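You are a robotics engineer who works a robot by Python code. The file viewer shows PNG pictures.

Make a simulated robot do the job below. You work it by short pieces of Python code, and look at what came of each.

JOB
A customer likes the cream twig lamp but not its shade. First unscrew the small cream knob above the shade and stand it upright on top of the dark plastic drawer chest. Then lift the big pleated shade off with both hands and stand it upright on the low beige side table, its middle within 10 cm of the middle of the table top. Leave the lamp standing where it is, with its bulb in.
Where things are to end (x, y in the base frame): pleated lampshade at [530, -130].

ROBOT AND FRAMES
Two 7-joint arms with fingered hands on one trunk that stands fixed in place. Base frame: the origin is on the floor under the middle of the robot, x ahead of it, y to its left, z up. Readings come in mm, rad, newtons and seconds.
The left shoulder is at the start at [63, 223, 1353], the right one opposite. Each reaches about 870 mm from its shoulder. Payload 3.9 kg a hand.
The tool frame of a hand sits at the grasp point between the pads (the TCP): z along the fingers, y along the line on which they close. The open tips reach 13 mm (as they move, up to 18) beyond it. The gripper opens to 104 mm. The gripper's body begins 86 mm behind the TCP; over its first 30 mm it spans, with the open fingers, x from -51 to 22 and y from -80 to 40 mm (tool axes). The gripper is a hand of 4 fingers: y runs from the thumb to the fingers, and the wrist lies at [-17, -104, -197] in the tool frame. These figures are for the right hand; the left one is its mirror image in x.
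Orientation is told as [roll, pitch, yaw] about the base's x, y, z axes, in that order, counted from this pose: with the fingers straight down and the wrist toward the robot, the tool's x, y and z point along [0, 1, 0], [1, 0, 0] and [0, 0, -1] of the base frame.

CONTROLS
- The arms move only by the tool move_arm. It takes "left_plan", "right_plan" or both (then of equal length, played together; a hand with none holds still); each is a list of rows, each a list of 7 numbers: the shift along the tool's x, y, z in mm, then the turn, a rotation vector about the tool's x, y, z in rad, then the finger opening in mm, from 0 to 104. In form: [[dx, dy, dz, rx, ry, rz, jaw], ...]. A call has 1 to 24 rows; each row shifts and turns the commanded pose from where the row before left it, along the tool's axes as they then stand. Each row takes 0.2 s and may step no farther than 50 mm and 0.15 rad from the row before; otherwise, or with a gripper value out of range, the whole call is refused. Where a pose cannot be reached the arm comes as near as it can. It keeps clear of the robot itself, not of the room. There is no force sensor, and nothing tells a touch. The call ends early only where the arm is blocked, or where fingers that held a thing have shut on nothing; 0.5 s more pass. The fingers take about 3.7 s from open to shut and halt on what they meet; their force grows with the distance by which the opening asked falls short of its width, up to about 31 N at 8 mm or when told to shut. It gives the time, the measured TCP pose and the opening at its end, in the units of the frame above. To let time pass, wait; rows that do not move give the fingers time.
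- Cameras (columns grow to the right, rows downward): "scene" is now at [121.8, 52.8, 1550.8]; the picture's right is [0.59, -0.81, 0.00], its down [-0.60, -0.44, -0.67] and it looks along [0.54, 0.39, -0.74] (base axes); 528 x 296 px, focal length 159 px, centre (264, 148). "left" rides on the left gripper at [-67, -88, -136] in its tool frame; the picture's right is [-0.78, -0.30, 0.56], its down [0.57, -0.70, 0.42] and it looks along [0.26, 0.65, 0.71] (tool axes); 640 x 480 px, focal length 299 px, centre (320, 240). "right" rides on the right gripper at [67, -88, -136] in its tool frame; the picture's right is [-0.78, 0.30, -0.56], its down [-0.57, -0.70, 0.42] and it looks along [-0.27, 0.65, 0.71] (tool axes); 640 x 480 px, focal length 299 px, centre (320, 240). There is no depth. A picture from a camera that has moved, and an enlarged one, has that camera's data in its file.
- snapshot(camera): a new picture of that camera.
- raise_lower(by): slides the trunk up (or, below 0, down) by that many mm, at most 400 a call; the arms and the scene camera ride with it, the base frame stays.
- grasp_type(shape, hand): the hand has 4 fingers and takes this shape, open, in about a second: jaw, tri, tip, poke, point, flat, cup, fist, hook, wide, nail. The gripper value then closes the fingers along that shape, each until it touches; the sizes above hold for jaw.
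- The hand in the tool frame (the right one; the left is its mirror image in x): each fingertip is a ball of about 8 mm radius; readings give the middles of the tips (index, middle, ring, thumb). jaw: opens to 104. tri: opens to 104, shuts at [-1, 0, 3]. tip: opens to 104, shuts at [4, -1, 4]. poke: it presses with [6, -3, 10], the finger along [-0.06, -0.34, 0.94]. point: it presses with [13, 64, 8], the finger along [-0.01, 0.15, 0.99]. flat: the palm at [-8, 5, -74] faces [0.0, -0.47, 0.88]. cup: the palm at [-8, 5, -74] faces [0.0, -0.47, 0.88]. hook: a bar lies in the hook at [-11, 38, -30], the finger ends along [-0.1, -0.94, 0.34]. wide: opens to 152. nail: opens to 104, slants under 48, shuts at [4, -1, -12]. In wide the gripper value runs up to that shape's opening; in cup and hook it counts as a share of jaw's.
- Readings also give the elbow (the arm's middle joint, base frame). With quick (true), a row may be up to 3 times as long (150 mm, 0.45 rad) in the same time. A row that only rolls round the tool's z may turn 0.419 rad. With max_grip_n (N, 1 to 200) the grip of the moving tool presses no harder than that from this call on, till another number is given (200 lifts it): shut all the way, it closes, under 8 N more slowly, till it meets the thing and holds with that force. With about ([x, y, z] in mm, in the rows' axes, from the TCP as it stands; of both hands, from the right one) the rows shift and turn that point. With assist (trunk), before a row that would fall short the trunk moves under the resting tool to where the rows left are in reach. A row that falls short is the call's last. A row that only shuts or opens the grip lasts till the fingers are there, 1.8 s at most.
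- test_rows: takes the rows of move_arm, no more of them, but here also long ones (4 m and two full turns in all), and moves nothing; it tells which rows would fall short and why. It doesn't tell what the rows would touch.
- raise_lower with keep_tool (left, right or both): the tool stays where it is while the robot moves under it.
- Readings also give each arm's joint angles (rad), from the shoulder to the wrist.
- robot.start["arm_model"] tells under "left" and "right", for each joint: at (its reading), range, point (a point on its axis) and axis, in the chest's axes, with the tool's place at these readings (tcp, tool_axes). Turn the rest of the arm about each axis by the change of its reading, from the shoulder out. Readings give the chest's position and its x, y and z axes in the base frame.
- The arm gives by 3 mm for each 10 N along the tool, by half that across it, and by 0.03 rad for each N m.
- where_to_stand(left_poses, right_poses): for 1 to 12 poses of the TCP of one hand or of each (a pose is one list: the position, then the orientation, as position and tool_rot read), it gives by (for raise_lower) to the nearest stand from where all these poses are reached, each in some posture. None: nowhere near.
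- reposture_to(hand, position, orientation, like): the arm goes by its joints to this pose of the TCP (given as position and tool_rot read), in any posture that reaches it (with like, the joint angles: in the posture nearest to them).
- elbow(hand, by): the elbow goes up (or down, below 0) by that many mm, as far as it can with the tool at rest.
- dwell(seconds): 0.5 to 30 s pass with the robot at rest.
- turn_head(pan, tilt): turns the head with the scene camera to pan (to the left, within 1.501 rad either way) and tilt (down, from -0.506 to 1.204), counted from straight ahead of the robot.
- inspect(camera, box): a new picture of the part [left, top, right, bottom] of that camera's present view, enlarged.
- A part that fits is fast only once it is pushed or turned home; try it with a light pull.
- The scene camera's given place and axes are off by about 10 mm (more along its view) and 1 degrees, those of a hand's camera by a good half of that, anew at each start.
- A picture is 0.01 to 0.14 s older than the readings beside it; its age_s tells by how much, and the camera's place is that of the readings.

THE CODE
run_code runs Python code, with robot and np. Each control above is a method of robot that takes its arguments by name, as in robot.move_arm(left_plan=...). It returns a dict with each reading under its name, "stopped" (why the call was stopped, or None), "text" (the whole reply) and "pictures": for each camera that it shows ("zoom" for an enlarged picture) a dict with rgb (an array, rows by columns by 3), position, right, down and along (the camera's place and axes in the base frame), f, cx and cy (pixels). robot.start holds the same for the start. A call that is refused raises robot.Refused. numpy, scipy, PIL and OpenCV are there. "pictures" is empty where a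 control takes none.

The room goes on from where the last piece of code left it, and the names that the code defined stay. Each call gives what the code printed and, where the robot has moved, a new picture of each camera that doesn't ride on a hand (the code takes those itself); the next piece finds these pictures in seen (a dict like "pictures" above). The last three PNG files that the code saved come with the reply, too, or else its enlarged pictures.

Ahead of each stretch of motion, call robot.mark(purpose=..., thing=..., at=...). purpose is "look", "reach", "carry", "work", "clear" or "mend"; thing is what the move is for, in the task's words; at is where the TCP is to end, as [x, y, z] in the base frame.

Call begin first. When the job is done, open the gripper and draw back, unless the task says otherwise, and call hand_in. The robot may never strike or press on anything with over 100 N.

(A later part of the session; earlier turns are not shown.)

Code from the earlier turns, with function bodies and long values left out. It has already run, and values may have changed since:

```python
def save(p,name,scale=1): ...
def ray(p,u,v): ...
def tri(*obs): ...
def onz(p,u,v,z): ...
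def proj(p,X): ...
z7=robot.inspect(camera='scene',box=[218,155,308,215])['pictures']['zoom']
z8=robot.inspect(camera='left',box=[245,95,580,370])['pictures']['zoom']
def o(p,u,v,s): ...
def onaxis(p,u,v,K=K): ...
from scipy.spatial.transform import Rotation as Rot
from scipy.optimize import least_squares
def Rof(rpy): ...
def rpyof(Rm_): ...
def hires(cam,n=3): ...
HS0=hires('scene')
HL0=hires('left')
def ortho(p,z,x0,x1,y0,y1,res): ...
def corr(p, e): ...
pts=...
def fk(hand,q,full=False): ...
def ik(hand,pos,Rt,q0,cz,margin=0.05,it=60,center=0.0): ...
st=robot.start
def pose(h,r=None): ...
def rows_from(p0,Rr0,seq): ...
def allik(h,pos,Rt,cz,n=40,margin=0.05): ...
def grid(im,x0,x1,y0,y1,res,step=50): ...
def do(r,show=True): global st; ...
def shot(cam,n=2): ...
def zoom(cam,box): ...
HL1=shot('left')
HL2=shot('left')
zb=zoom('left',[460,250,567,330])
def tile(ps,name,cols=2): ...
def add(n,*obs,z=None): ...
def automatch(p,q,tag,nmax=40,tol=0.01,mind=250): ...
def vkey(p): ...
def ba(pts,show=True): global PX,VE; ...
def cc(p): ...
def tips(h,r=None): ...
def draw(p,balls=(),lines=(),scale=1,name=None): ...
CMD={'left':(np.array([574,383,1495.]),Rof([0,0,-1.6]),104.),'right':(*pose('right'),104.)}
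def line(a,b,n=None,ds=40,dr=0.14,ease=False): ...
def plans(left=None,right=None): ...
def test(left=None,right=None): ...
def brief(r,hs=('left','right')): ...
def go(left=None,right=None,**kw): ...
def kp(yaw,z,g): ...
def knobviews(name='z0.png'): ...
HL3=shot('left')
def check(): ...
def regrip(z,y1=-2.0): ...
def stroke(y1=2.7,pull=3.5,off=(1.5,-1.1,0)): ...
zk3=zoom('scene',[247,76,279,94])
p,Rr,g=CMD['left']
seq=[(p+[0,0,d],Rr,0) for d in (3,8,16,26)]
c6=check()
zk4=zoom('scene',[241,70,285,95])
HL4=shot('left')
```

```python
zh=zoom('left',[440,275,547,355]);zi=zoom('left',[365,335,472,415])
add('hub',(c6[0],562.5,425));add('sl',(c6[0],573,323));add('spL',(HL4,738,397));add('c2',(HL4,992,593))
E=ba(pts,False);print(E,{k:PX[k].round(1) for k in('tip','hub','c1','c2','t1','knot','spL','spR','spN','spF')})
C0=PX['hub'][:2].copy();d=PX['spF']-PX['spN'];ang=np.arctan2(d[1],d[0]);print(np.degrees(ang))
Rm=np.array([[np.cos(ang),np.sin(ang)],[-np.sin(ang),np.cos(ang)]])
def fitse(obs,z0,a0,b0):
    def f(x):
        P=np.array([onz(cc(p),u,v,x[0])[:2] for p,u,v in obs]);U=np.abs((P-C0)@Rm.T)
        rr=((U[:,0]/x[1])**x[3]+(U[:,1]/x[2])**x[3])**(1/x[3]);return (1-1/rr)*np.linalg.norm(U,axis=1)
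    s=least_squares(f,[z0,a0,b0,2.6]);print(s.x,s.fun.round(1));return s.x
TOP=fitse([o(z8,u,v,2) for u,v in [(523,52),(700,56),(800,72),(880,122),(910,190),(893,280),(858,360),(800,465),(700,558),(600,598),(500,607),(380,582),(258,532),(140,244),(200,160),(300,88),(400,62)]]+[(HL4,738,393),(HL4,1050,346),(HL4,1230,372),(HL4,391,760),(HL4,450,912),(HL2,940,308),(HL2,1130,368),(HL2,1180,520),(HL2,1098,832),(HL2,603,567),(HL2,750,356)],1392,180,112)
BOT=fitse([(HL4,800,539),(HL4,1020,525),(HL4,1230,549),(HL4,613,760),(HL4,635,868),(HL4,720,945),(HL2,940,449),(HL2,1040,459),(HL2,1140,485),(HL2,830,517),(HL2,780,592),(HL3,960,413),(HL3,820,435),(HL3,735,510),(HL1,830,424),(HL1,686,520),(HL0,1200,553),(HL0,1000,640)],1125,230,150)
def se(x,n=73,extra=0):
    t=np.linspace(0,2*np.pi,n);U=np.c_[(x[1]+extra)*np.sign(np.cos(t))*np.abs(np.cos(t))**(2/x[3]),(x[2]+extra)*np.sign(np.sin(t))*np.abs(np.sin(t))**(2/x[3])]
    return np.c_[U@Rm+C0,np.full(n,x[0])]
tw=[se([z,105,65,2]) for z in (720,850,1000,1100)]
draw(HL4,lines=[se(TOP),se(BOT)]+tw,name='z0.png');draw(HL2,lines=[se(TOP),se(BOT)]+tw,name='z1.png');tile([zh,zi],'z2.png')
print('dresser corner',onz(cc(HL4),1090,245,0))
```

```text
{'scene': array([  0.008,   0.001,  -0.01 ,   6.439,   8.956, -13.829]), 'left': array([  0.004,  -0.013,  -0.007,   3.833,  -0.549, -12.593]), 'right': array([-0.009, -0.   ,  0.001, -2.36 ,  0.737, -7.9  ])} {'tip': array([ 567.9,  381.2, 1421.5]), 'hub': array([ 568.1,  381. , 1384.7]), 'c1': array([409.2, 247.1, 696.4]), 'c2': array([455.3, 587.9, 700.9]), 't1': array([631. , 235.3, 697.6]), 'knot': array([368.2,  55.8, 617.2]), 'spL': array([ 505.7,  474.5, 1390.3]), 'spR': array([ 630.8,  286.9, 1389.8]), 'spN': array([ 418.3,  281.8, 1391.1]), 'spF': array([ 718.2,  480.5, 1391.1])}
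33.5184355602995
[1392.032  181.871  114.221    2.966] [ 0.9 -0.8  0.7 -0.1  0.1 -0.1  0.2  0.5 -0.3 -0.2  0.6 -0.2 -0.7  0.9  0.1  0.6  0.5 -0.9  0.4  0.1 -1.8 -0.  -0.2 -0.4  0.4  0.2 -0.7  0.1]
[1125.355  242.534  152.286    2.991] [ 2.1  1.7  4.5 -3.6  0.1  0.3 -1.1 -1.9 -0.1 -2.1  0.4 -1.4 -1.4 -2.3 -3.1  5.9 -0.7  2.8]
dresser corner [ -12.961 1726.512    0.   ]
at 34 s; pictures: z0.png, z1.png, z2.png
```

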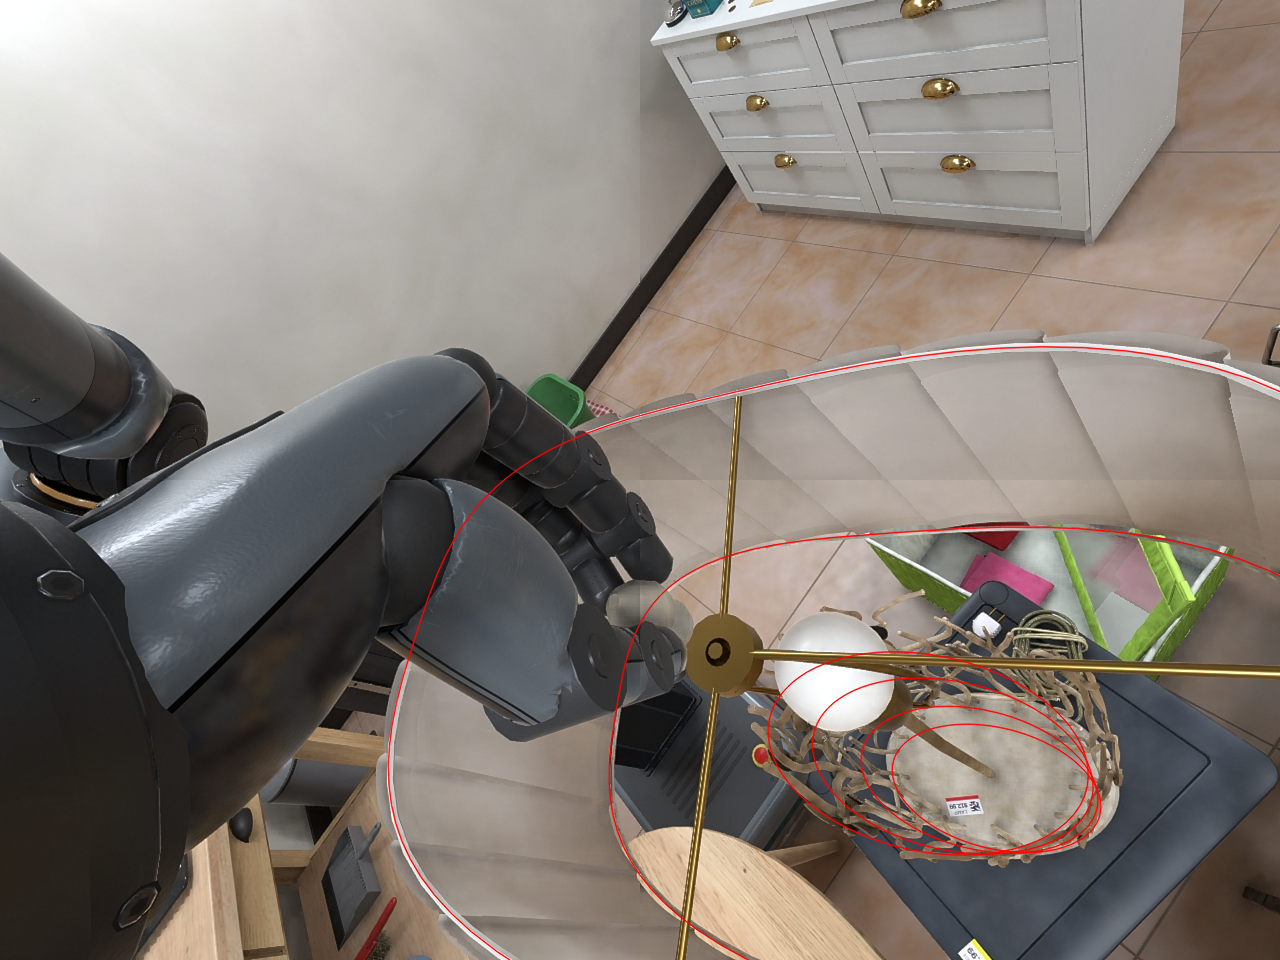

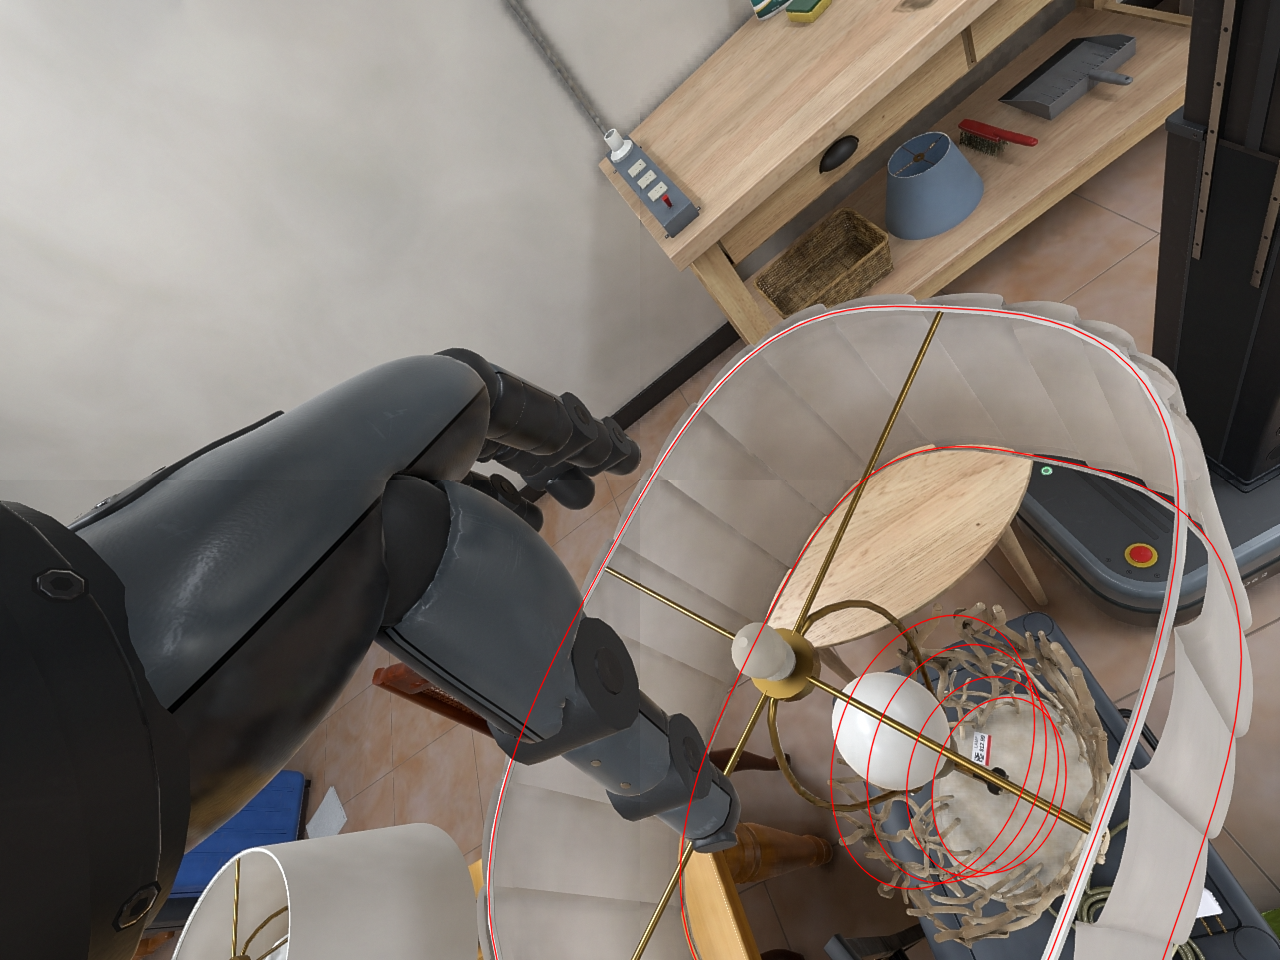

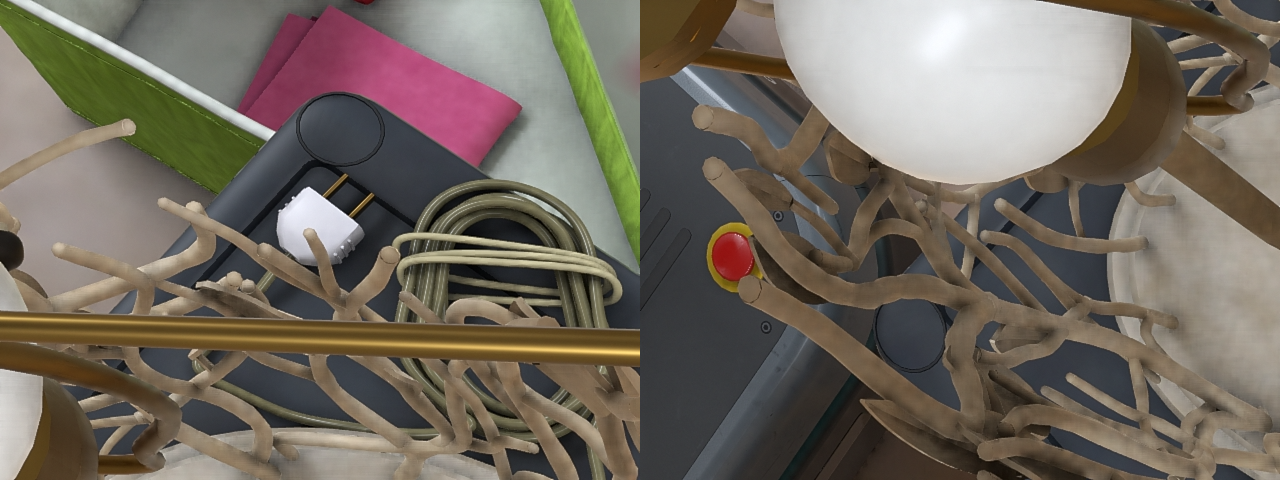

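```python
pts['c2'][0].pop();add('c2',(zh,341,129));add('c1',(zi,270,331))
E=ba(pts,False);print({k:PX[k].round(1) for k in('tip','hub','c1','c2','t1','knot')})
from scipy.spatial import cKDTree
SH=np.vstack([se(TOP+(BOT-TOP)*t,200,extra=8) for t in np.linspace(0,1.03,28)])
TW=np.vstack([se([z,115+8*(z-700)/420,78+25*(z-700)/420,2],100) for z in np.arange(700,1130,12)])
tSH,tTW=cKDTree(SH),cKDTree(TW)
def spheres(h,q,cz,g=20):
    p,Rr,P,A=fk(h,q,True);p=p+[0,0,cz];P=P+[0,0,cz];s=1 if h=='right' else -1;out=[]
    for a,b,r,n in((P[1],P[3],62,'upper'),(P[3],P[5],55,'fore')):
        out+=[(a+(b-a)*t,r,n) for t in np.linspace(0,1,8)]
    for c,r,n in[([-17,-104,-197],48,'wrist'),([-17,-70,-152],45,'wrist'),([-13,-35,-115],42,'palm'),([-13,0,-90],42,'palm'),([67,-88,-136],30,'cam'),([0,-30-g/3,-45],18,'thumb'),([0,-12-g/2,5],10,'thumb')]+[([x,y,z],13,'fing') for x in(12,-12,-38) for y,z in((30,-70),(36+g/4,-35),(14+g/2,3))]:
        out.append((p+Rr@(np.array(c)*[s,1,1]),r,n))
    return out
def sim(h,seq,q,cz,every=3,trees=None):
    trees=trees or (tSH,tTW)
    for i,(p,Rr,g) in enumerate(seq):
        c=cz[i] if hasattr(cz,'__len__') else cz
        q,e=ik(h,p,Rr,q,c,center=.05,margin=0.01)
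        if i%every==every-1 or i==len(seq)-1:
            sp=spheres(h,q,c,g);print(i,np.round(p),'err %.3f'%e,q.round(2),'elb',sp[7][0].round(),[min((round(t.query(c_)[0]-r),n) for c_,r,n in sp) for t in trees])
    return q
from scipy.interpolate import BSpline
def curve(ctrl,R_0,R_1,g0,g1,n,k=2,ramp=2,rspan=(0,1),gspan=(0,1),yawmode=None):
    ctrl=np.array(ctrl,float);k=min(k,len(ctrl)-1);kn=np.r_[[0]*k,np.linspace(0,1,len(ctrl)-k+1),[1]*k]
    D=BSpline(kn,ctrl,k)(np.linspace(0,1,400));s=np.r_[0,np.cumsum(np.linalg.norm(np.diff(D,axis=0),axis=1))];s/=s[-1]
    r0,r1=(ramp,ramp) if np.isscalar(ramp) else ramp
    w=np.minimum(1,np.minimum((np.arange(n)+1)/(r0+1),(n-np.arange(n))/(r1+1)));ts=np.cumsum(w)/w.sum()
    rv=Rot.from_matrix(R_1@R_0.T).as_rotvec() if yawmode is None else np.array([0,0,yawmode])
    sp=lambda t,ab:float(np.clip((t-ab[0])/(ab[1]-ab[0]),0,1))
    return [(np.array([np.interp(t,s,D[:,j]) for j in range(3)]),Rot.from_rotvec(rv*sp((i+1)/n,rspan)).as_matrix()@R_0,g0+(g1-g0)*sp((i+1)/n,gspan)) for i,t in enumerate(ts)]
p,Rr,g=CMD['left'];YW=-0.8;RW=Rof([0,0,YW])
W1=np.array([262,500,1400.])
s1=curve([p,[500,420,1465],[300,495,1465],W1],Rr,RW,0,0,24,yawmode=YW-2.7)
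q=sim('left',s1,np.array(st['left_joint angles']),1481);test(s1)
q=sim('left',[(W1-[0,0,d],RW,0) for d in np.arange(50,401,50)],q,1481-np.arange(50,401,50),every=2)
s2=curve([W1-[0,0,400],[262,490,830],[330,330,790],[425,283,775]],RW,RW,0,0,15)
q=sim('left',s2+[(np.array([436,285,725.]),RW,30)],q,1081,every=2)
```

```text
{'tip': array([ 567.9,  381.3, 1421.8]), 'hub': array([ 568.,  381., 1385.]), 'c1': array([409.7, 247.2, 696.1]), 'c2': array([456.2, 588.8, 699.6]), 't1': array([631.5, 235.5, 697.6]), 'knot': array([368.7,  56.1, 617.2])}
2 [ 541.  398. 1454.] err 0.000 [ 2.36  1.11 -2.41  1.52  2.08 -1.87  2.64] elb [ 250.  359. 1703.] [(85, 'fing'), (322, 'fing')]
5 [ 498.  418. 1460.] err 0.000 [ 2.53  1.46 -2.41  1.92  1.72 -1.84  2.38] elb [ 176.  429. 1685.] [(57, 'fing'), (324, 'fing')]
8 [ 453.  437. 1464.] err 0.000 [ 2.57  1.9  -2.31  2.22  1.36 -1.89  1.96] elb [ 105.  488. 1603.] [(56, 'fing'), (328, 'fing')]
11 [ 409.  454. 1465.] err 0.000 [ 2.47  2.29 -2.09  2.41  1.19 -1.81  1.39] elb [  36.  499. 1518.] [(61, 'fing'), (333, 'fing')]
14 [ 364.  471. 1463.] err 0.001 [ 2.09  2.56 -1.66  2.48  1.45 -1.49  0.82] elb [ -50.  470. 1504.] [(77, 'fing'), (340, 'fing')]
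17 [ 320.  485. 1451.] err 0.173 [ 2.09  2.56 -1.63  2.38  1.73 -1.43  0.27] elb [ -50.  469. 1505.] [(71, 'fing'), (336, 'fing')]
20 [ 281.  496. 1425.] err 0.220 [ 1.49  2.56 -1.32  2.17  2.28 -1.2  -0.47] elb [ -69.  443. 1590.] [(78, 'fing'), (318, 'fing')]
23 [ 262.  500. 1400.] err 0.146 [ 1.23  2.56 -1.31  2.02  2.63 -1.28 -1.16] elb [ -60.  432. 1624.] [(91, 'fing'), (299, 'fing')]
left hand would fall short: row 16, 17, 18, 19, 20, 21, 22, 23, 24 (row 16: joint 2, 4 at its end (1 is at the shoulder); short by 14.0 mm and 0.14 rad; another posture of the arm reaches the last pose; with assist the robot looks for a place from which the rows are in reach)
left fingertips at the last pose, as now bent (base frame): [[264.0, 487.0, 1397.0], [278.0, 499.0, 1396.0], [281.0, 524.0, 1464.0], [249.0, 513.0, 1398.0]]
1 [ 262.  500. 1300.] err 0.146 [ 1.23  2.56 -1.31  2.02  2.63 -1.28 -1.16] elb [ -60.  432. 1524.] [(75, 'fing'), (218, 'fing')]
3 [ 262.  500. 1200.] err 0.146 [ 1.23  2.56 -1.31  2.02  2.63 -1.28 -1.16] elb [ -60.  432. 1424.] [(60, 'fing'), (159, 'fing')]
5 [ 262.  500. 1100.] err 0.146 [ 1.23  2.56 -1.31  2.02  2.63 -1.28 -1.16] elb [ -60.  432. 1324.] [(45, 'fing'), (122, 'fing')]
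7 [ 262.  500. 1000.] err 0.146 [ 1.23  2.56 -1.31  2.02  2.63 -1.28 -1.16] elb [ -60.  432. 1224.] [(55, 'palm'), (126, 'fing')]
1 [262. 497. 968.] err 0.126 [ 1.17  2.56 -1.39  2.03  2.65 -1.22 -1.25] elb [ -57.  431. 1229.] [(83, 'palm'), (141, 'fing')]
3 [266. 486. 905.] err 0.066 [ 0.87  2.56 -1.38  2.08  2.85 -1.   -1.52] elb [ -33.  420. 1263.] [(128, 'palm'), (151, 'fing')]
5 [275. 461. 847.] err 0.000 [ 0.87  2.54 -1.47  2.24  2.8  -0.78 -1.54] elb [ -32.  424. 1259.] [(151, 'fore'), (141, 'fing')]
7 [295. 414. 811.] err 0.000 [ 0.87  2.44 -1.48  2.36  2.69 -0.58 -1.41] elb [ -14.  442. 1248.] [(129, 'fore'), (108, 'fing')]
9 [326. 360. 797.] err 0.000 [ 0.76  2.33 -1.32  2.48  2.5  -0.38 -1.12] elb [  18.  457. 1243.] [(95, 'fore'), (68, 'fing')]
11 [371. 316. 785.] err 0.000 [ 0.43  2.17 -0.97  2.5   2.04 -0.23 -0.58] elb [  68.  475. 1227.] [(65, 'fore'), (29, 'fing')]
13 [416. 288. 777.] err 0.000 [ 0.22  1.96 -0.74  2.42  1.54 -0.31 -0.11] elb [  94.  496. 1178.] [(49, 'fore'), (6, 'palm')]
15 [436. 285. 725.] err 0.000 [ 0.19  1.7  -0.78  2.28  1.3  -0.39 -0.04] elb [ 107.  511. 1104.] [(91, 'fore'), (-8, 'palm')]
at 34 s; pictures: scene
```

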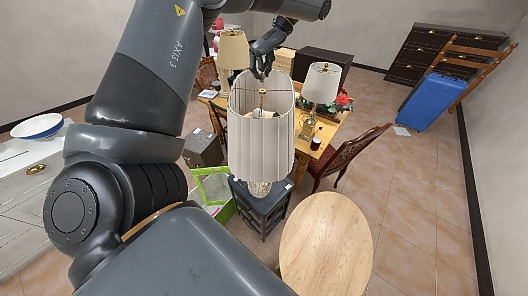

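```python
def spheres(h,q,cz,g=14):
    p,Rr,P,A=fk(h,q,True);p=p+[0,0,cz];P=P+[0,0,cz];s=1 if h=='right' else -1;out=[];g=max(g,10)
    for a,b,r,n in((P[1],P[3],60,'upper'),(P[3],P[5],52,'fore')):
        out+=[(a+(b-a)*t,r,n) for t in np.linspace(0,1,8)]
    Ls=[([-17,-104,-197],45,'wrist'),([-17,-70,-152],42,'wrist'),([67,-88,-136],30,'cam'),([0,-28-g/3,-45],15,'thumb'),([0,-10-g/2,7],9,'thumb')]
    Ls+=[([x,y,z],20,'palm') for x in(5,-13,-31) for y,z in((-40,-115),(-10,-95),(15,-80))]
    Ls+=[([x,y,z],10,'fing') for x in(14,-14,-38) for y,z in((34,-65),(38+g/4,-28),(10+g/2,7))]
    for c,r,n in Ls: out.append((p+Rr@(np.array(c)*[s,1,1]),r,n))
    return out
# twig width from the scene camera
for nm,u,v in(('baseL',542,260),('baseR',944,250),('twL',524,105),('twR',950,122)):
    X=onaxis(cc(z7),u/3,v/3,C0);print(nm,X.round(),((X[:2]-C0)@Rm.T).round())
for nm,u,v,z in(('base near',735,500,698),('twig foot',708,428,725)):
    X=onz(cc(z7),u/3,v/3,z);print(nm,X.round(),((X[:2]-C0)@Rm.T).round())
for a,b in(((52,322),(110,290)),((181,318),(73,168)),((232,325),(64,116))):
    X,r=tri((cc(zb),*a),(cc(zi),*b));print('twig tip',X,r,((X[:2]-C0)@Rm.T).round())
TW=np.vstack([se([z,115,72+8*(z-700)/420,2],100) for z in np.arange(700,1130,12)]);tTW=cKDTree(TW)
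for P_,yaws in(([433,282,726],(0.6,1.2,1.6,1.9,2.1)),([636,260,726],(0.3,0.6,1.0,1.6))):
  for yaw in yaws:
    for cz in(1081,1200):
        res=[]
        for q in allik('left',P_,Rof([0,0,yaw]),cz,n=30):
            if q[1]>1.87 or abs(q[2])>1.8:continue
            sp=spheres('left',q,cz,26);cl=[min((round(t.query(c_)[0]-r),n) for c_,r,n in sp) for t in (tSH,tTW)];res.append((min(cl[0][0]-20,cl[1][0]),cl[0][0],cl,q.round(2).tolist(),sp[7][0].round().tolist()))
        res.sort(key=lambda a:a[:2]);print(P_,yaw,cz,len(res),res[-1][2:] if res else None,'worst',res[0][2] if res else None)
```

```text
baseL [505. 465. 696.] [ -6. 105.]
baseR [610. 326. 704.] [  4. -69.]
twL [506. 464. 806.] [ -6. 104.]
twR [608. 328. 795.] [  4. -67.]
base near [464. 327. 698.] [-116.   13.]
twig foot [471. 346. 725.] [-100.   24.]
twig tip [ 500.2  301.3 1108.8] [0.1, 0.1] [-101.  -29.]
twig tip [ 473.5  317.6 1108.7] [0.1, 0.1] [-114.   -1.]
twig tip [ 465.3  327.  1113.5] [0.3, 0.3] [-116.   12.]
[433, 282, 726] 0.6 1081 7 ([(144, 'fore'), (0, 'fing')], [-0.27, -0.35, -0.1, 2.2, -0.61, -1.34, 0.37], [32.0, 121.0, 811.0]) worst [(108, 'fore'), (0, 'fing')]
[433, 282, 726] 0.6 1200 7 ([(144, 'fore'), (0, 'fing')], [-0.35, -0.35, -0.02, 1.91, -0.61, -0.99, 0.49], [13.0, 122.0, 933.0]) worst [(67, 'fore'), (0, 'fing')]
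[433, 282, 726] 1.2 1081 13 ([(143, 'fore'), (0, 'fing')], [-0.05, 0.41, -0.46, 2.13, -0.32, -1.95, 1.57], [82.0, 326.0, 810.0]) worst [(6, 'fore'), (0, 'fing')]
[433, 282, 726] 1.2 1200 11 ([(143, 'fore'), (0, 'fing')], [-0.23, 0.0, -0.01, 2.01, 2.57, 1.5, -2.04], [31.0, 223.0, 912.0]) worst [(5, 'fore'), (0, 'fing')]
[433, 282, 726] 1.6 1081 8 ([(143, 'fore'), (12, 'fing')], [0.0, -0.33, -0.07, 1.88, -1.01, -1.82, 1.37], [100.0, 128.0, 808.0]) worst [(35, 'fore'), (12, 'fing')]
[433, 282, 726] 1.6 1200 10 ([(143, 'fore'), (12, 'fing')], [-0.08, -0.3, -0.03, 1.61, -0.95, -1.57, 1.61], [79.0, 136.0, 923.0]) worst [(-45, 'fore'), (12, 'fing')]
[433, 282, 726] 1.9 1081 2 ([(73, 'fore'), (23, 'fing')], [0.85, 1.12, -1.11, 1.8, -2.1, 1.95, -0.42], [257.0, 444.0, 1018.0]) worst [(42, 'fore'), (23, 'fing')]
[433, 282, 726] 1.9 1200 9 ([(143, 'fore'), (24, 'fing')], [0.03, -0.18, -0.09, 1.53, -0.77, -1.83, 1.93], [107.0, 169.0, 917.0]) worst [(-42, 'fore'), (23, 'fing')]
[433, 282, 726] 2.1 1081 4 ([(66, 'fore'), (22, 'cam')], [0.9, 1.1, -1.15, 1.72, -1.98, 1.95, -0.26], [266.0, 439.0, 1022.0]) worst [(18, 'upper'), (22, 'cam')]
[433, 282, 726] 2.1 1200 5 ([(144, 'fore'), (22, 'cam')], [0.07, -0.19, 0.18, 1.74, 2.29, 1.94, -1.42], [120.0, 174.0, 918.0]) worst [(141, 'fore'), (22, 'cam')]
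[636, 260, 726] 0.3 1081 6 ([(153, 'fore'), (-6, 'fore')], [0.37, -0.06, 0.08, 1.57, -0.28, -1.31, 0.32], [203.0, 198.0, 822.0]) worst [(77, 'fore'), (-27, 'fore')]
[636, 260, 726] 0.3 1200 4 ([(130, 'fore'), (-6, 'fore')], [0.44, -0.35, 0.8, 1.42, 2.81, 0.9, 2.83], [201.0, 135.0, 953.0]) worst [(86, 'fore'), (-17, 'fore')]
[636, 260, 726] 0.6 1081 11 ([(146, 'fore'), (13, 'palm')], [0.45, -0.25, 0.22, 1.47, -0.63, -1.29, 0.54], [214.0, 145.0, 837.0]) worst [(-41, 'upper'), (-16, 'fore')]
[636, 260, 726] 0.6 1200 12 ([(138, 'fore'), (13, 'palm')], [0.32, 0.01, 0.24, 1.38, 2.79, 1.1, -2.63], [191.0, 224.0, 934.0]) worst [(-53, 'upper'), (-11, 'fore')]
[636, 260, 726] 1.0 1081 14 ([(143, 'fore'), (4, 'fing')], [0.51, -0.18, 0.13, 1.33, -0.75, -1.47, 1.04], [231.0, 160.0, 844.0]) worst [(4, 'upper'), (-10, 'fore')]
[636, 260, 726] 1.0 1200 12 ([(130, 'fore'), (4, 'fing')], [0.44, -0.17, 0.4, 1.31, 2.38, 1.21, -2.28], [215.0, 173.0, 950.0]) worst [(-43, 'upper'), (4, 'fing')]
[636, 260, 726] 1.6 1081 12 ([(151, 'fore'), (0, 'fing')], [0.7, -0.04, -0.02, 1.02, -0.59, -1.82, 1.72], [282.0, 185.0, 877.0]) worst [(-23, 'upper'), (0, 'fing')]
[636, 260, 726] 1.6 1200 9 ([(85, 'fore'), (0, 'fing')], [0.77, -0.14, 0.27, 0.58, -0.85, -1.45, 1.88], [290.0, 162.0, 1009.0]) worst [(-47, 'upper'), (0, 'fing')]
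at 34 s; pictures: none, as the robot has not moved
```

```python
TW=np.vstack([se([z,116,86,2],100)+np.r_[np.array([0,17])@Rm,0] for z in np.arange(700,1130,12)]);tTW=cKDTree(TW)
spR=spheres('right',np.array(st['right_joint angles']),1481,104)
cR=np.array([s[0] for s in spR]+[[60,10,1660]]);rR=np.array([s[1] for s in spR]+[110])
def clear(q,cz,h='left',g=14):
    sp=spheres(h,q,cz,g);c=np.array([s[0] for s in sp]);r=np.array([s[1] for s in sp])
    p,Rr=fk(h,q);c=np.vstack([c,p+[0,0,cz]+Rr[:,2]*20]);r=np.r_[r,11]
    return (tSH.query(c)[0]-r).min(),(np.linalg.norm(c[5:,None]-cR,axis=2)-r[5:,None]-rR).min()
p,Rr,g=CMD['left'];q0=np.array(st['left_joint angles']);out=[]
Bs=[]
for B,yb in (([400,80,1060],1.85),([370,80,1060],1.85),([400,40,1060],1.85),([420,60,1060],1.5)):
    for seed in([0.2,-0.1,-0.4,1.8,-0.6,-1.9,2.1],[0.4,0.2,-0.8,1.8,-0.2,-1.9,2.1]):
        qb,e=ik('left',B,Rof([0,0,yb]),seed,1481,margin=.03);print(B,yb,qb,round(e,4),fk('left',qb,True)[2][3].round(),np.round(clear(qb,1481)))
        if e<.003:Bs.append((B,yb,qb))
for A in ([420,130,1450],[440,80,1440],[400,60,1420],[460,40,1400],[420,30,1350]):
  for ya in(0.3,0.8,1.3,1.8):
    s1=curve([p,[490,250,1470],[A[0],A[1]+30,1460],A],Rr,Rof([0,0,ya]),0,0,18,yawmode=ya-2.7);q=q0;m=[];em=0
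    for a,b,_ in s1:
        q,e=ik('left',a,b,q,1481,center=.03,margin=.01);em=max(em,e);m.append(clear(q,1481))
    m=np.min(m,0)
    ms=[np.min([clear(q+(qb-q)*t,1481) for t in np.linspace(0,1,15)],0).round().tolist() for B,yb,qb in Bs]
    print(A,ya,'err %.3f'%em,m.round(),q.round(2),fk('left',q,True)[2][3].round(),[x[0] for x in ms])
```

```text
[400, 80, 1060] 1.85 [-0.098 -0.371 -0.522  1.541 -0.9   -1.977  2.165] 0.0996 [  72.  104. -265.] [ 42. 220.]
[400, 80, 1060] 1.85 [-0.098 -0.371 -0.522  1.541 -0.9   -1.977  2.165] 0.0996 [  72.  104. -265.] [ 42. 220.]
[370, 80, 1060] 1.85 [-0.224 -0.371 -0.593  1.625 -0.953 -1.977  2.16 ] 0.0906 [  41.  102. -263.] [ 59. 218.]
[370, 80, 1060] 1.85 [-0.224 -0.371 -0.593  1.625 -0.953 -1.977  2.16 ] 0.0906 [  41.  102. -263.] [ 59. 218.]
[400, 40, 1060] 1.85 [-0.075 -0.371 -0.596  1.48  -0.841 -1.977  2.267] 0.1458 [  77.  103. -264.] [ 75. 219.]
[400, 40, 1060] 1.85 [-0.075 -0.371 -0.596  1.48  -0.841 -1.977  2.267] 0.1458 [  77.  103. -264.] [ 75. 219.]
[420, 60, 1060] 1.5 [-0.011 -0.34  -0.602  1.494 -0.887 -1.965  1.937] 0.0 [  92.  111. -267.] [ 62. 224.]
[420, 60, 1060] 1.5 [-0.011 -0.339 -0.602  1.495 -0.886 -1.965  1.938] 0.0004 [  92.  111. -267.] [ 62. 224.]
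[420, 130, 1450] 0.3 err 0.064 [ 43. 111.] [ 2.96  1.27 -2.37  2.5   1.79 -1.13  1.72] [128. 375. 272.] [5.0, 4.0]
[420, 130, 1450] 0.8 err 0.000 [ 43. 107.] [ 2.6   1.26 -1.96  2.48  1.83 -1.56  2.26] [188. 376. 251.] [-1.0, -1.0]
[420, 130, 1450] 1.3 err 0.000 [43. 84.] [ 2.63  1.04 -2.    2.27  2.12 -1.67  2.62] [204. 320. 276.] [10.0, 10.0]
[420, 130, 1450] 1.8 err 0.000 [43. 61.] [ 2.66  0.87 -2.11  2.05  2.42 -1.73  2.92] [212. 273. 288.] [23.0, 23.0]
[440, 80, 1440] 0.3 err 0.000 [ 43. 105.] [ 2.49  1.27 -1.91  2.5   1.61 -1.32  1.91] [204. 382. 237.] [-9.0, -9.0]
[440, 80, 1440] 0.8 err 0.000 [43. 78.] [ 2.55  1.04 -1.91  2.34  1.86 -1.51  2.32] [220. 323. 266.] [5.0, 5.0]
[440, 80, 1440] 1.3 err 0.000 [43. 53.] [ 2.58  0.84 -1.97  2.12  2.16 -1.64  2.65] [229. 268. 280.] [22.0, 22.0]
[440, 80, 1440] 1.8 err 0.000 [43. 37.] [ 2.6   0.68 -2.07  1.88  2.47 -1.72  2.92] [235. 223. 282.] [39.0, 39.0]
[400, 60, 1420] 0.3 err 0.050 [43. 57.] [ 2.96  0.95 -2.24  2.5   1.89 -0.98  1.96] [136. 291. 311.] [28.0, 28.0]
[400, 60, 1420] 0.8 err 0.000 [43. 77.] [ 2.58  0.98 -1.87  2.42  1.94 -1.48  2.45] [217. 305. 275.] [11.0, 11.0]
[400, 60, 1420] 1.3 err 0.000 [43. 60.] [ 2.63  0.79 -1.92  2.2   2.25 -1.58  2.76] [221. 251. 288.] [29.0, 29.0]
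[400, 60, 1420] 1.8 err 0.000 [43. 44.] [ 2.7   0.61 -2.08  1.97  2.59 -1.62  2.97] [212. 197. 295.] [51.0, 51.0]
[460, 40, 1400] 0.3 err 0.000 [44. 77.] [ 2.41  1.06 -1.93  2.41  1.52 -1.25  2.04] [245. 335. 243.] [1.0, 1.0]
[460, 40, 1400] 0.8 err 0.000 [44. 52.] [ 2.47  0.84 -1.93  2.23  1.83 -1.43  2.41] [253. 273. 262.] [19.0, 19.0]
[460, 40, 1400] 1.3 err 0.000 [44. 34.] [ 2.51  0.66 -1.97  2.    2.15 -1.56  2.69] [257. 219. 267.] [39.0, 39.0]
[460, 40, 1400] 1.8 err 0.000 [44. 32.] [ 2.53  0.5  -2.07  1.75  2.48 -1.66  2.94] [260. 176. 263.] [57.0, 57.0]
[420, 30, 1350] 0.3 err 0.005 [43. 31.] [ 2.96  0.59 -2.36  2.5   1.7  -0.65  2.27] [146. 190. 320.] [62.0, 62.0]
[420, 30, 1350] 0.8 err 0.000 [43. 56.] [ 2.48  0.75 -1.95  2.35  1.81 -1.34  2.59] [257. 247. 265.] [28.0, 28.0]
[420, 30, 1350] 1.3 err 0.000 [43. 41.] [ 2.53  0.58 -1.98  2.12  2.18 -1.44  2.83] [256. 196. 268.] [48.0, 48.0]
[420, 30, 1350] 1.8 err 0.000 [43. 33.] [ 2.61  0.39 -2.13  1.87  2.6  -1.46  2.97] [240. 139. 269.] [62.0, 62.0]
at 34 s; pictures: none, as the robot has not moved
```

```python
for W,yw,ctrl in (([300,590,1250],0.0,[[520,480,1475],[350,620,1450]]),([300,620,1200],0.3,[[540,500,1475],[370,660,1440]]),([290,590,1120],0.3,[[540,500,1475],[360,660,1440]])):
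    print('---',W,yw)
    s1=curve([p]+ctrl+[W],Rr,Rof([0,0,yw]),0,0,22,yawmode=yw-2.7,rspan=(0,.84))
    q=sim('left',s1,q0,1481,every=3);test(s1)
print('--- lower part')
for dz in (300,):
    W2=np.array(W)-[0,0,dz]
    s2=curve([W2,[300,400,800],[360,260,790],[420,272,760]],Rof([0,0,yw]),Rof([0,0,1.8]),0,0,14)
    sim('left',s2+[(np.array([432,281,726.]),Rof([0,0,1.8]),26)],q,1481-dz,every=2)
```

```text
--- [300, 590, 1250] 0.0
2 [ 545.  425. 1458.] err 0.000 [ 2.34  1.13 -2.42  1.46  2.03 -1.87  2.57] elb [ 250.  366. 1698.] [(72, 'fing'), (323, 'fing')]
5 [ 502.  485. 1466.] err 0.000 [ 2.51  1.55 -2.44  1.81  1.59 -1.83  2.21] elb [ 165.  446. 1667.] [(58, 'fing'), (330, 'fing')]
8 [ 450.  537. 1464.] err 0.000 [ 2.52  2.05 -2.29  2.05  1.17 -1.82  1.66] elb [  80.  498. 1567.] [(82, 'thumb'), (338, 'thumb')]
11 [ 394.  579. 1444.] err 0.000 [ 2.38  2.44 -2.07  2.17  1.08 -1.62  1.04] elb [   2.  490. 1489.] [(129, 'fing'), (341, 'fing')]
14 [ 350.  597. 1388.] err 0.051 [ 1.57  2.56 -1.64  2.2   1.52 -0.97  0.53] elb [ -70.  449. 1571.] [(139, 'fing'), (301, 'fing')]
17 [ 321.  598. 1321.] err 0.021 [ 0.91  2.56 -1.41  2.05  2.45 -0.57 -0.54] elb [ -38.  422. 1658.] [(146, 'fing'), (269, 'fing')]
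20 [ 302.  591. 1258.] err 0.000 [ 1.02  2.53 -1.63  2.09  2.44 -0.47 -0.7 ] elb [ -44.  432. 1639.] [(141, 'fing'), (240, 'fing')]
21 [ 300.  590. 1250.] err 0.000 [ 1.03  2.52 -1.66  2.1   2.43 -0.46 -0.71] elb [ -44.  434. 1637.] [(140, 'fing'), (237, 'fing')]
left hand would fall short: row 15, 16, 17, 18, 19, 20, 21 (row 15: joint 2 at its end (1 is at the shoulder); short by 23.0 mm and 0.14 rad; another posture of the arm reaches the last pose; with assist the robot looks for a place from which the rows are in reach)
left fingertips at the last pose, as now bent (base frame): [[311.0, 582.0, 1247.0], [312.0, 601.0, 1246.0], [296.0, 620.0, 1314.0], [282.0, 590.0, 1248.0]]
--- [300, 620, 1200] 0.3
2 [ 552.  436. 1458.] err 0.000 [ 2.3   1.11 -2.41  1.38  2.04 -1.89  2.56] elb [ 260.  362. 1692.] [(68, 'fing'), (323, 'fing')]
5 [ 514.  510. 1464.] err 0.000 [ 2.43  1.48 -2.43  1.67  1.63 -1.81  2.21] elb [ 183.  437. 1671.] [(57, 'thumb'), (329, 'thumb')]
8 [ 461.  574. 1459.] err 0.000 [ 2.47  1.96 -2.33  1.9   1.2  -1.78  1.73] elb [  96.  494. 1586.] [(95, 'thumb'), (339, 'thumb')]
11 [ 403.  619. 1424.] err 0.000 [ 2.34  2.36 -2.15  2.05  1.02 -1.58  1.2 ] elb [  13.  494. 1506.] [(150, 'cam'), (338, 'thumb')]
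14 [ 358.  633. 1356.] err 0.000 [ 1.84  2.56 -1.93  2.15  1.2  -1.07  0.79] elb [ -63.  462. 1526.] [(133, 'cam'), (302, 'fing')]
17 [ 326.  630. 1279.] err 0.000 [ 1.37  2.55 -1.85  2.12  1.63 -0.54  0.21] elb [ -67.  443. 1592.] [(162, 'cam'), (262, 'fing')]
20 [ 303.  621. 1209.] err 0.000 [ 1.27  2.48 -2.01  2.12  1.59 -0.29  0.15] elb [ -52.  450. 1599.] [(167, 'fing'), (238, 'fing')]
21 [ 300.  620. 1200.] err 0.000 [ 1.23  2.47 -2.02  2.13  1.56 -0.24  0.18] elb [ -47.  452. 1602.] [(166, 'fing'), (236, 'fing')]
every row is in reach
left fingertips at the last pose, as now bent (base frame): [[313.0, 615.0, 1197.0], [308.0, 634.0, 1196.0], [287.0, 647.0, 1264.0], [283.0, 615.0, 1198.0]]
--- [290, 590, 1120] 0.3
2 [ 549.  443. 1459.] err 0.000 [ 2.3   1.12 -2.42  1.38  2.03 -1.89  2.55] elb [ 257.  365. 1692.] [(64, 'fing'), (323, 'fing')]
5 [ 502.  524. 1464.] err 0.000 [ 2.46  1.55 -2.45  1.7   1.59 -1.82  2.19] elb [ 170.  447. 1663.] [(59, 'thumb'), (331, 'thumb')]
8 [ 436.  592. 1453.] err 0.000 [ 2.48  2.08 -2.31  1.94  1.12 -1.82  1.67] elb [  75.  499. 1560.] [(117, 'thumb'), (343, 'thumb')]
11 [ 377.  621. 1388.] err 0.000 [ 2.27  2.49 -2.16  2.14  0.95 -1.53  1.19] elb [ -16.  484. 1485.] [(125, 'cam'), (318, 'fing')]
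14 [ 339.  620. 1301.] err 0.000 [ 1.41  2.55 -1.86  2.24  1.15 -0.74  0.98] elb [ -69.  444. 1586.] [(111, 'cam'), (266, 'fing')]
17 [ 312.  608. 1211.] err 0.000 [ 1.25  2.49 -2.04  2.18  1.26 -0.27  0.53] elb [ -52.  449. 1601.] [(147, 'cam'), (224, 'fing')]
20 [ 292.  592. 1130.] err 0.000 [ 1.59  2.47 -2.54  2.07  0.78 -0.17  0.73] elb [ -59.  461. 1549.] [(138, 'fing'), (203, 'fing')]
21 [ 290.  590. 1120.] err 0.018 [ 1.54  2.43 -2.56  2.04  0.61 -0.1   0.92] elb [ -50.  466. 1555.] [(137, 'fing'), (202, 'fing')]
left hand would fall short: row 22 (row 22: joint 3 at its end (1 is at the shoulder); short by 4.0 mm and 0.0 rad; another posture of the arm reaches the last pose; with assist the robot looks for a place from which the rows are in reach)
left fingertips at the last pose, as now bent (base frame): [[302.0, 585.0, 1117.0], [298.0, 604.0, 1116.0], [277.0, 617.0, 1184.0], [272.0, 585.0, 1118.0]]
--- lower part
1 [292. 558. 817.] err 0.000 [ 1.19  2.28 -2.36  2.   -0.66 -0.19  2.53] elb [  -8.  476. 1289.] [(167, 'fore'), (183, 'fing')]
3 [297. 494. 810.] err 0.000 [ 0.84  2.17 -2.1   2.3  -0.27 -0.61  2.43] elb [  30.  483. 1300.] [(123, 'fore'), (146, 'cam')]
5 [305. 429. 804.] err 0.000 [ 0.84  2.   -2.05  2.48 -0.02 -1.02  2.48] elb [  67.  499. 1271.] [(90, 'fore'), (118, 'fing')]
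7 [318. 366. 798.] err 0.023 [ 1.43  1.65 -2.56  2.5   0.25 -1.33  2.79] elb [ 166.  494. 1246.] [(49, 'fore'), (93, 'fing')]
9 [342. 307. 792.] err 0.000 [ 1.22  1.4  -2.11  2.49  0.64 -1.57  2.99] elb [ 227.  474. 1203.] [(10, 'fore'), (79, 'fing')]
11 [391. 271. 774.] err 0.000 [ 0.82  1.18 -1.53  2.26  0.82 -1.81  2.99] elb [ 238.  457. 1114.] [(14, 'fore'), (50, 'fing')]
13 [420. 272. 760.] err 0.000 [ 0.63  1.02 -1.23  2.06  0.83 -1.94  2.99] elb [ 228.  438. 1058.] [(44, 'fore'), (31, 'fing')]
14 [432. 281. 726.] err 0.000 [ 0.62  0.97 -1.27  1.93  0.78 -1.87  2.95] elb [ 231.  429. 1046.] [(59, 'fore'), (16, 'fing')]
at 34 s; pictures: scene
```

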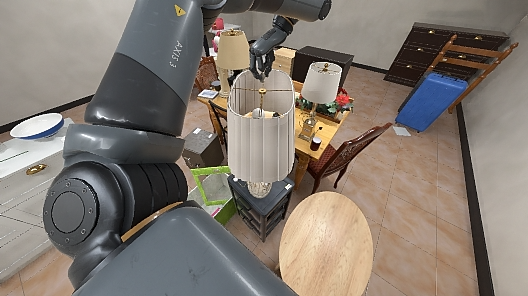

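```python
Bs=[]
for B in ([280,480,1110],[300,560,1110],[320,650,1110],[340,680,1250]):
  for yb in(0.4,1.0):
    for seed in([-0.3,0.5,0,2.0,0,-1.4,0.5],[0.2,1.2,-0.5,2.0,1.0,-1.2,0.8]):
        qb,e=ik('left',B,Rof([0,0,yb]),seed,1481,margin=.03)
        if e<.003:Bs.append((B,yb,qb))
starts=[('now',q0)]
for A,ya in(([500,530,1465],1.9),([440,590,1460],1.5)):
    q=q0
    for a,b,_ in line((p,Rr,0),(A,Rof([0,0,ya]),0)):q,e=ik('left',a,b,q,1481,center=.03,margin=.01)
    starts.append((A,q))
for B,yb,qb in Bs:
    print(B,yb,qb.round(2),fk('left',qb,True)[2][3].round(),[round(min(clear(q+(qb-q)*t,1481)[0] for t in np.linspace(0,1,25))) for n,q in starts])
qb=Bs[6][2]
for t in np.linspace(0,1,13):
    a,b,P,_=fk('left',q0+(qb-q0)*t,True);print((a+[0,0,1481]).round(),b[:,2].round(2),P[3].round())
```

```text
[280, 480, 1110] 0.4 [-0.87  0.41  0.37  2.39  0.48 -0.99  0.29] [-147.  322. -177.] [-48, -46, -50]
[280, 480, 1110] 0.4 [-1.12  0.87  0.3   2.35  0.38 -0.69  0.8 ] [-152.  413.  -64.] [-50, -49, -49]
[280, 480, 1110] 1.0 [-0.71  0.21  0.23  2.37 -0.09 -1.28  0.84] [-109.  273. -229.] [-49, -38, -35]
[280, 480, 1110] 1.0 [-1.09  1.14  0.15  2.38  0.09 -1.09  1.76] [-103.  462.  -34.] [-49, -49, -48]
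[300, 560, 1110] 0.4 [-0.74  0.54  0.52  2.16  0.7  -1.    0.17] [-111.  367. -183.] [-50, -49, -50]
[300, 560, 1110] 0.4 [-1.12  1.09  0.4   2.13  0.63 -0.54  0.76] [-113.  456.  -30.] [-49, -50, -49]
[300, 560, 1110] 1.0 [-0.56  0.33  0.42  2.18  0.11 -1.27  0.74] [ -72.  319. -237.] [-51, -48, -46]
[300, 560, 1110] 1.0 [-1.03  1.15  0.27  2.18  0.29 -0.96  1.59] [-92. 468. -38.] [-50, -47, -48]
[320, 650, 1110] 0.4 [-0.58  0.7   0.6   1.84  0.9  -1.   -0.01] [ -63.  412. -179.] [-48, -45, -44]
[320, 650, 1110] 0.4 [-1.06  1.32  0.4   1.83  1.04 -0.39  0.52] [-59. 488.  -5.] [-48, -49, -44]
[320, 650, 1110] 1.0 [-0.41  0.49  0.56  1.9   0.27 -1.21  0.62] [ -28.  367. -234.] [-49, -48, -39]
[320, 650, 1110] 1.0 [-0.93  1.23  0.29  1.91  0.5  -0.81  1.41] [-61. 483. -38.] [-47, -50, -44]
[340, 680, 1250] 0.4 [-0.39  0.81  0.85  1.85  0.97 -1.39 -0.03] [ -11.  445. -170.] [-50, -17, -13]
[340, 680, 1250] 0.4 [-0.92  1.17  0.83  1.85  1.31 -0.93  0.18] [-69. 480. -35.] [-47, -38, -24]
[340, 680, 1250] 1.0 [-0.23  0.68  0.75  1.94  0.42 -1.56  0.52] [  27.  420. -210.] [-47, -19, -4]
[340, 680, 1250] 1.0 [-0.9   1.2   0.72  1.97  0.84 -1.12  1.04] [-62. 483. -37.] [-46, -44, -23]
[ 567.  384. 1449.] [ 0.  0. -1.] [304. 315. 195.]
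[ 580.  332. 1349.] [-0.16 -0.06 -0.98] [336. 314. 143.]
[ 571.  270. 1255.] [-0.32 -0.13 -0.94] [356. 316.  86.]
[ 548.  202. 1179.] [-0.46 -0.21 -0.86] [362. 320.  25.]
[ 520.  134. 1128.] [-0.55 -0.28 -0.78] [355. 326. -36.]
[ 497.   76. 1102.] [-0.6  -0.37 -0.71] [334. 332. -95.]
[ 490.   39. 1097.] [-0.59 -0.47 -0.65] [ 301.  338. -149.]
[ 499.   37. 1101.] [-0.52 -0.58 -0.63] [ 255.  343. -195.]
[ 515.   78. 1103.] [-0.38 -0.66 -0.64] [ 200.  346. -232.]
[ 521.  163. 1095.] [-0.19 -0.68 -0.71] [ 136.  346. -255.]
[ 495.  285. 1082.] [-0.02 -0.58 -0.81] [  67.  342. -265.]
[ 421.  426. 1079.] [ 0.07 -0.34 -0.94] [  -4.  333. -259.]
[ 300.  560. 1110.] [-0. -0. -1.] [ -72.  319. -237.]
at 34 s; pictures: none, as the robot has not moved
```

```python
print('chair tag',tri((cc(HL1),701,619),(cc(HL0),993,898)), 'chair foot',onz(cc(HL0),1185,1045,0),'chair top corner',[onz(cc(HS0),617,265,z).round() for z in (850,900,950,1000)])
for W,yw,ctrl in (([380,630,1130],0.4,[[590,520,1475],[480,700,1470]]),([330,580,1120],0.4,[[600,520,1475],[520,720,1480],[420,660,1250]])):
    print('---',W,yw)
    s1=curve([p]+ctrl+[W],Rr,Rof([0,0,yw]),0,0,22,yawmode=yw-2.7,rspan=(0,.72))
    q=sim('left',s1,q0,1481,every=2);test(s1)
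```

```text
chair tag (array([735.4, 692. , 872.5]), [0.0, 0.0]) chair foot [789.949 818.071   0.   ] chair top corner [array([ 901., 1279.,  850.]), array([ 845., 1191.,  900.]), array([ 789., 1103.,  950.]), array([ 733., 1015., 1000.])]
--- [380, 630, 1130] 0.4
1 [ 573.  414. 1454.] err 0.000 [ 2.22  0.98 -2.39  1.21  2.14 -1.92  2.62] elb [ 288.  335. 1682.] [(86, 'fing'), (322, 'fing')]
3 [ 574.  477. 1464.] err 0.000 [ 2.24  1.14 -2.38  1.3   1.88 -1.82  2.31] elb [ 262.  373. 1680.] [(61, 'fing'), (327, 'fing')]
5 [ 564.  540. 1471.] err 0.000 [ 2.27  1.35 -2.37  1.41  1.63 -1.69  2.  ] elb [ 223.  417. 1669.] [(63, 'thumb'), (336, 'thumb')]
7 [ 541.  599. 1473.] err 0.000 [ 2.3   1.6  -2.33  1.5   1.41 -1.56  1.68] elb [ 171.  459. 1642.] [(90, 'thumb'), (350, 'thumb')]
9 [ 506.  644. 1451.] err 0.000 [ 2.29  1.88 -2.27  1.62  1.24 -1.42  1.34] elb [ 113.  489. 1598.] [(127, 'thumb'), (350, 'thumb')]
11 [ 475.  659. 1398.] err 0.000 [ 2.21  2.11 -2.22  1.76  1.18 -1.22  1.05] elb [  61.  499. 1557.] [(127, 'cam'), (317, 'thumb')]
13 [ 450.  660. 1340.] err 0.000 [ 2.12  2.25 -2.24  1.82  1.23 -0.98  0.73] elb [  23.  496. 1535.] [(102, 'cam'), (275, 'fing')]
15 [ 428.  655. 1280.] err 0.000 [ 2.03  2.31 -2.29  1.83  1.39 -0.76  0.37] elb [   4.  492. 1529.] [(108, 'cam'), (234, 'fing')]
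17 [ 408.  647. 1220.] err 0.000 [ 1.92  2.3  -2.39  1.87  1.29 -0.55  0.47] elb [  -0.  490. 1535.] [(105, 'cam'), (203, 'fing')]
19 [ 389.  636. 1160.] err 0.000 [ 1.8   2.22 -2.55  1.87  1.02 -0.3   0.76] elb [  14.  493. 1546.] [(99, 'cam'), (185, 'fing')]
21 [ 380.  630. 1130.] err 0.007 [ 1.56  2.09 -2.56  1.73  0.09 -0.02  1.79] elb [  43.  497. 1562.] [(96, 'cam'), (182, 'fing')]
every row is in reach
left fingertips at the last pose, as now bent (base frame): [[393.0, 627.0, 1127.0], [387.0, 645.0, 1126.0], [364.0, 656.0, 1194.0], [363.0, 623.0, 1128.0]]
--- [330, 580, 1120] 0.4
1 [ 576.  419. 1455.] err 0.000 [ 2.2   0.98 -2.38  1.18  2.13 -1.93  2.6 ] elb [ 291.  334. 1679.] [(85, 'fing'), (322, 'fing')]
3 [ 582.  491. 1466.] err 0.000 [ 2.2   1.12 -2.37  1.22  1.87 -1.81  2.25] elb [ 271.  370. 1673.] [(60, 'fing'), (329, 'fing')]
5 [ 576.  563. 1474.] err 0.000 [ 2.21  1.31 -2.35  1.27  1.64 -1.66  1.92] elb [ 237.  411. 1663.] [(68, 'thumb'), (343, 'thumb')]
7 [ 554.  633. 1477.] err 0.000 [ 2.21  1.53 -2.3   1.32  1.45 -1.5   1.57] elb [ 192.  451. 1643.] [(112, 'thumb'), (364, 'thumb')]
9 [ 517.  688. 1450.] err 0.000 [ 2.19  1.79 -2.25  1.42  1.32 -1.31  1.24] elb [ 136.  483. 1609.] [(158, 'thumb'), (367, 'thumb')]
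11 [ 481.  695. 1389.] err 0.000 [ 2.12  2.04 -2.22  1.61  1.25 -1.1   0.99] elb [  76.  498. 1570.] [(132, 'cam'), (328, 'thumb')]
13 [ 451.  678. 1324.] err 0.000 [ 2.03  2.2  -2.23  1.76  1.28 -0.88  0.71] elb [  32.  497. 1547.] [(104, 'cam'), (275, 'fing')]
15 [ 419.  654. 1262.] err 0.000 [ 1.93  2.3  -2.28  1.85  1.39 -0.68  0.39] elb [   1.  490. 1537.] [(110, 'cam'), (226, 'fing')]
17 [ 385.  627. 1203.] err 0.000 [ 1.8   2.36 -2.37  1.98  1.16 -0.49  0.58] elb [ -20.  483. 1538.] [(102, 'cam'), (192, 'fing')]
19 [ 349.  596. 1147.] err 0.000 [ 1.73  2.38 -2.56  2.03  0.72 -0.32  0.95] elb [ -31.  478. 1538.] [(97, 'cam'), (176, 'fing')]
21 [ 330.  580. 1120.] err 0.001 [ 1.5   2.26 -2.56  1.9  -0.33 -0.09  2.08] elb [  -5.  484. 1563.] [(97, 'cam'), (169, 'fing')]
every row is in reach
left fingertips at the last pose, as now bent (base frame): [[343.0, 577.0, 1117.0], [337.0, 595.0, 1116.0], [314.0, 606.0, 1184.0], [313.0, 573.0, 1118.0]]
at 34 s; pictures: scene
```

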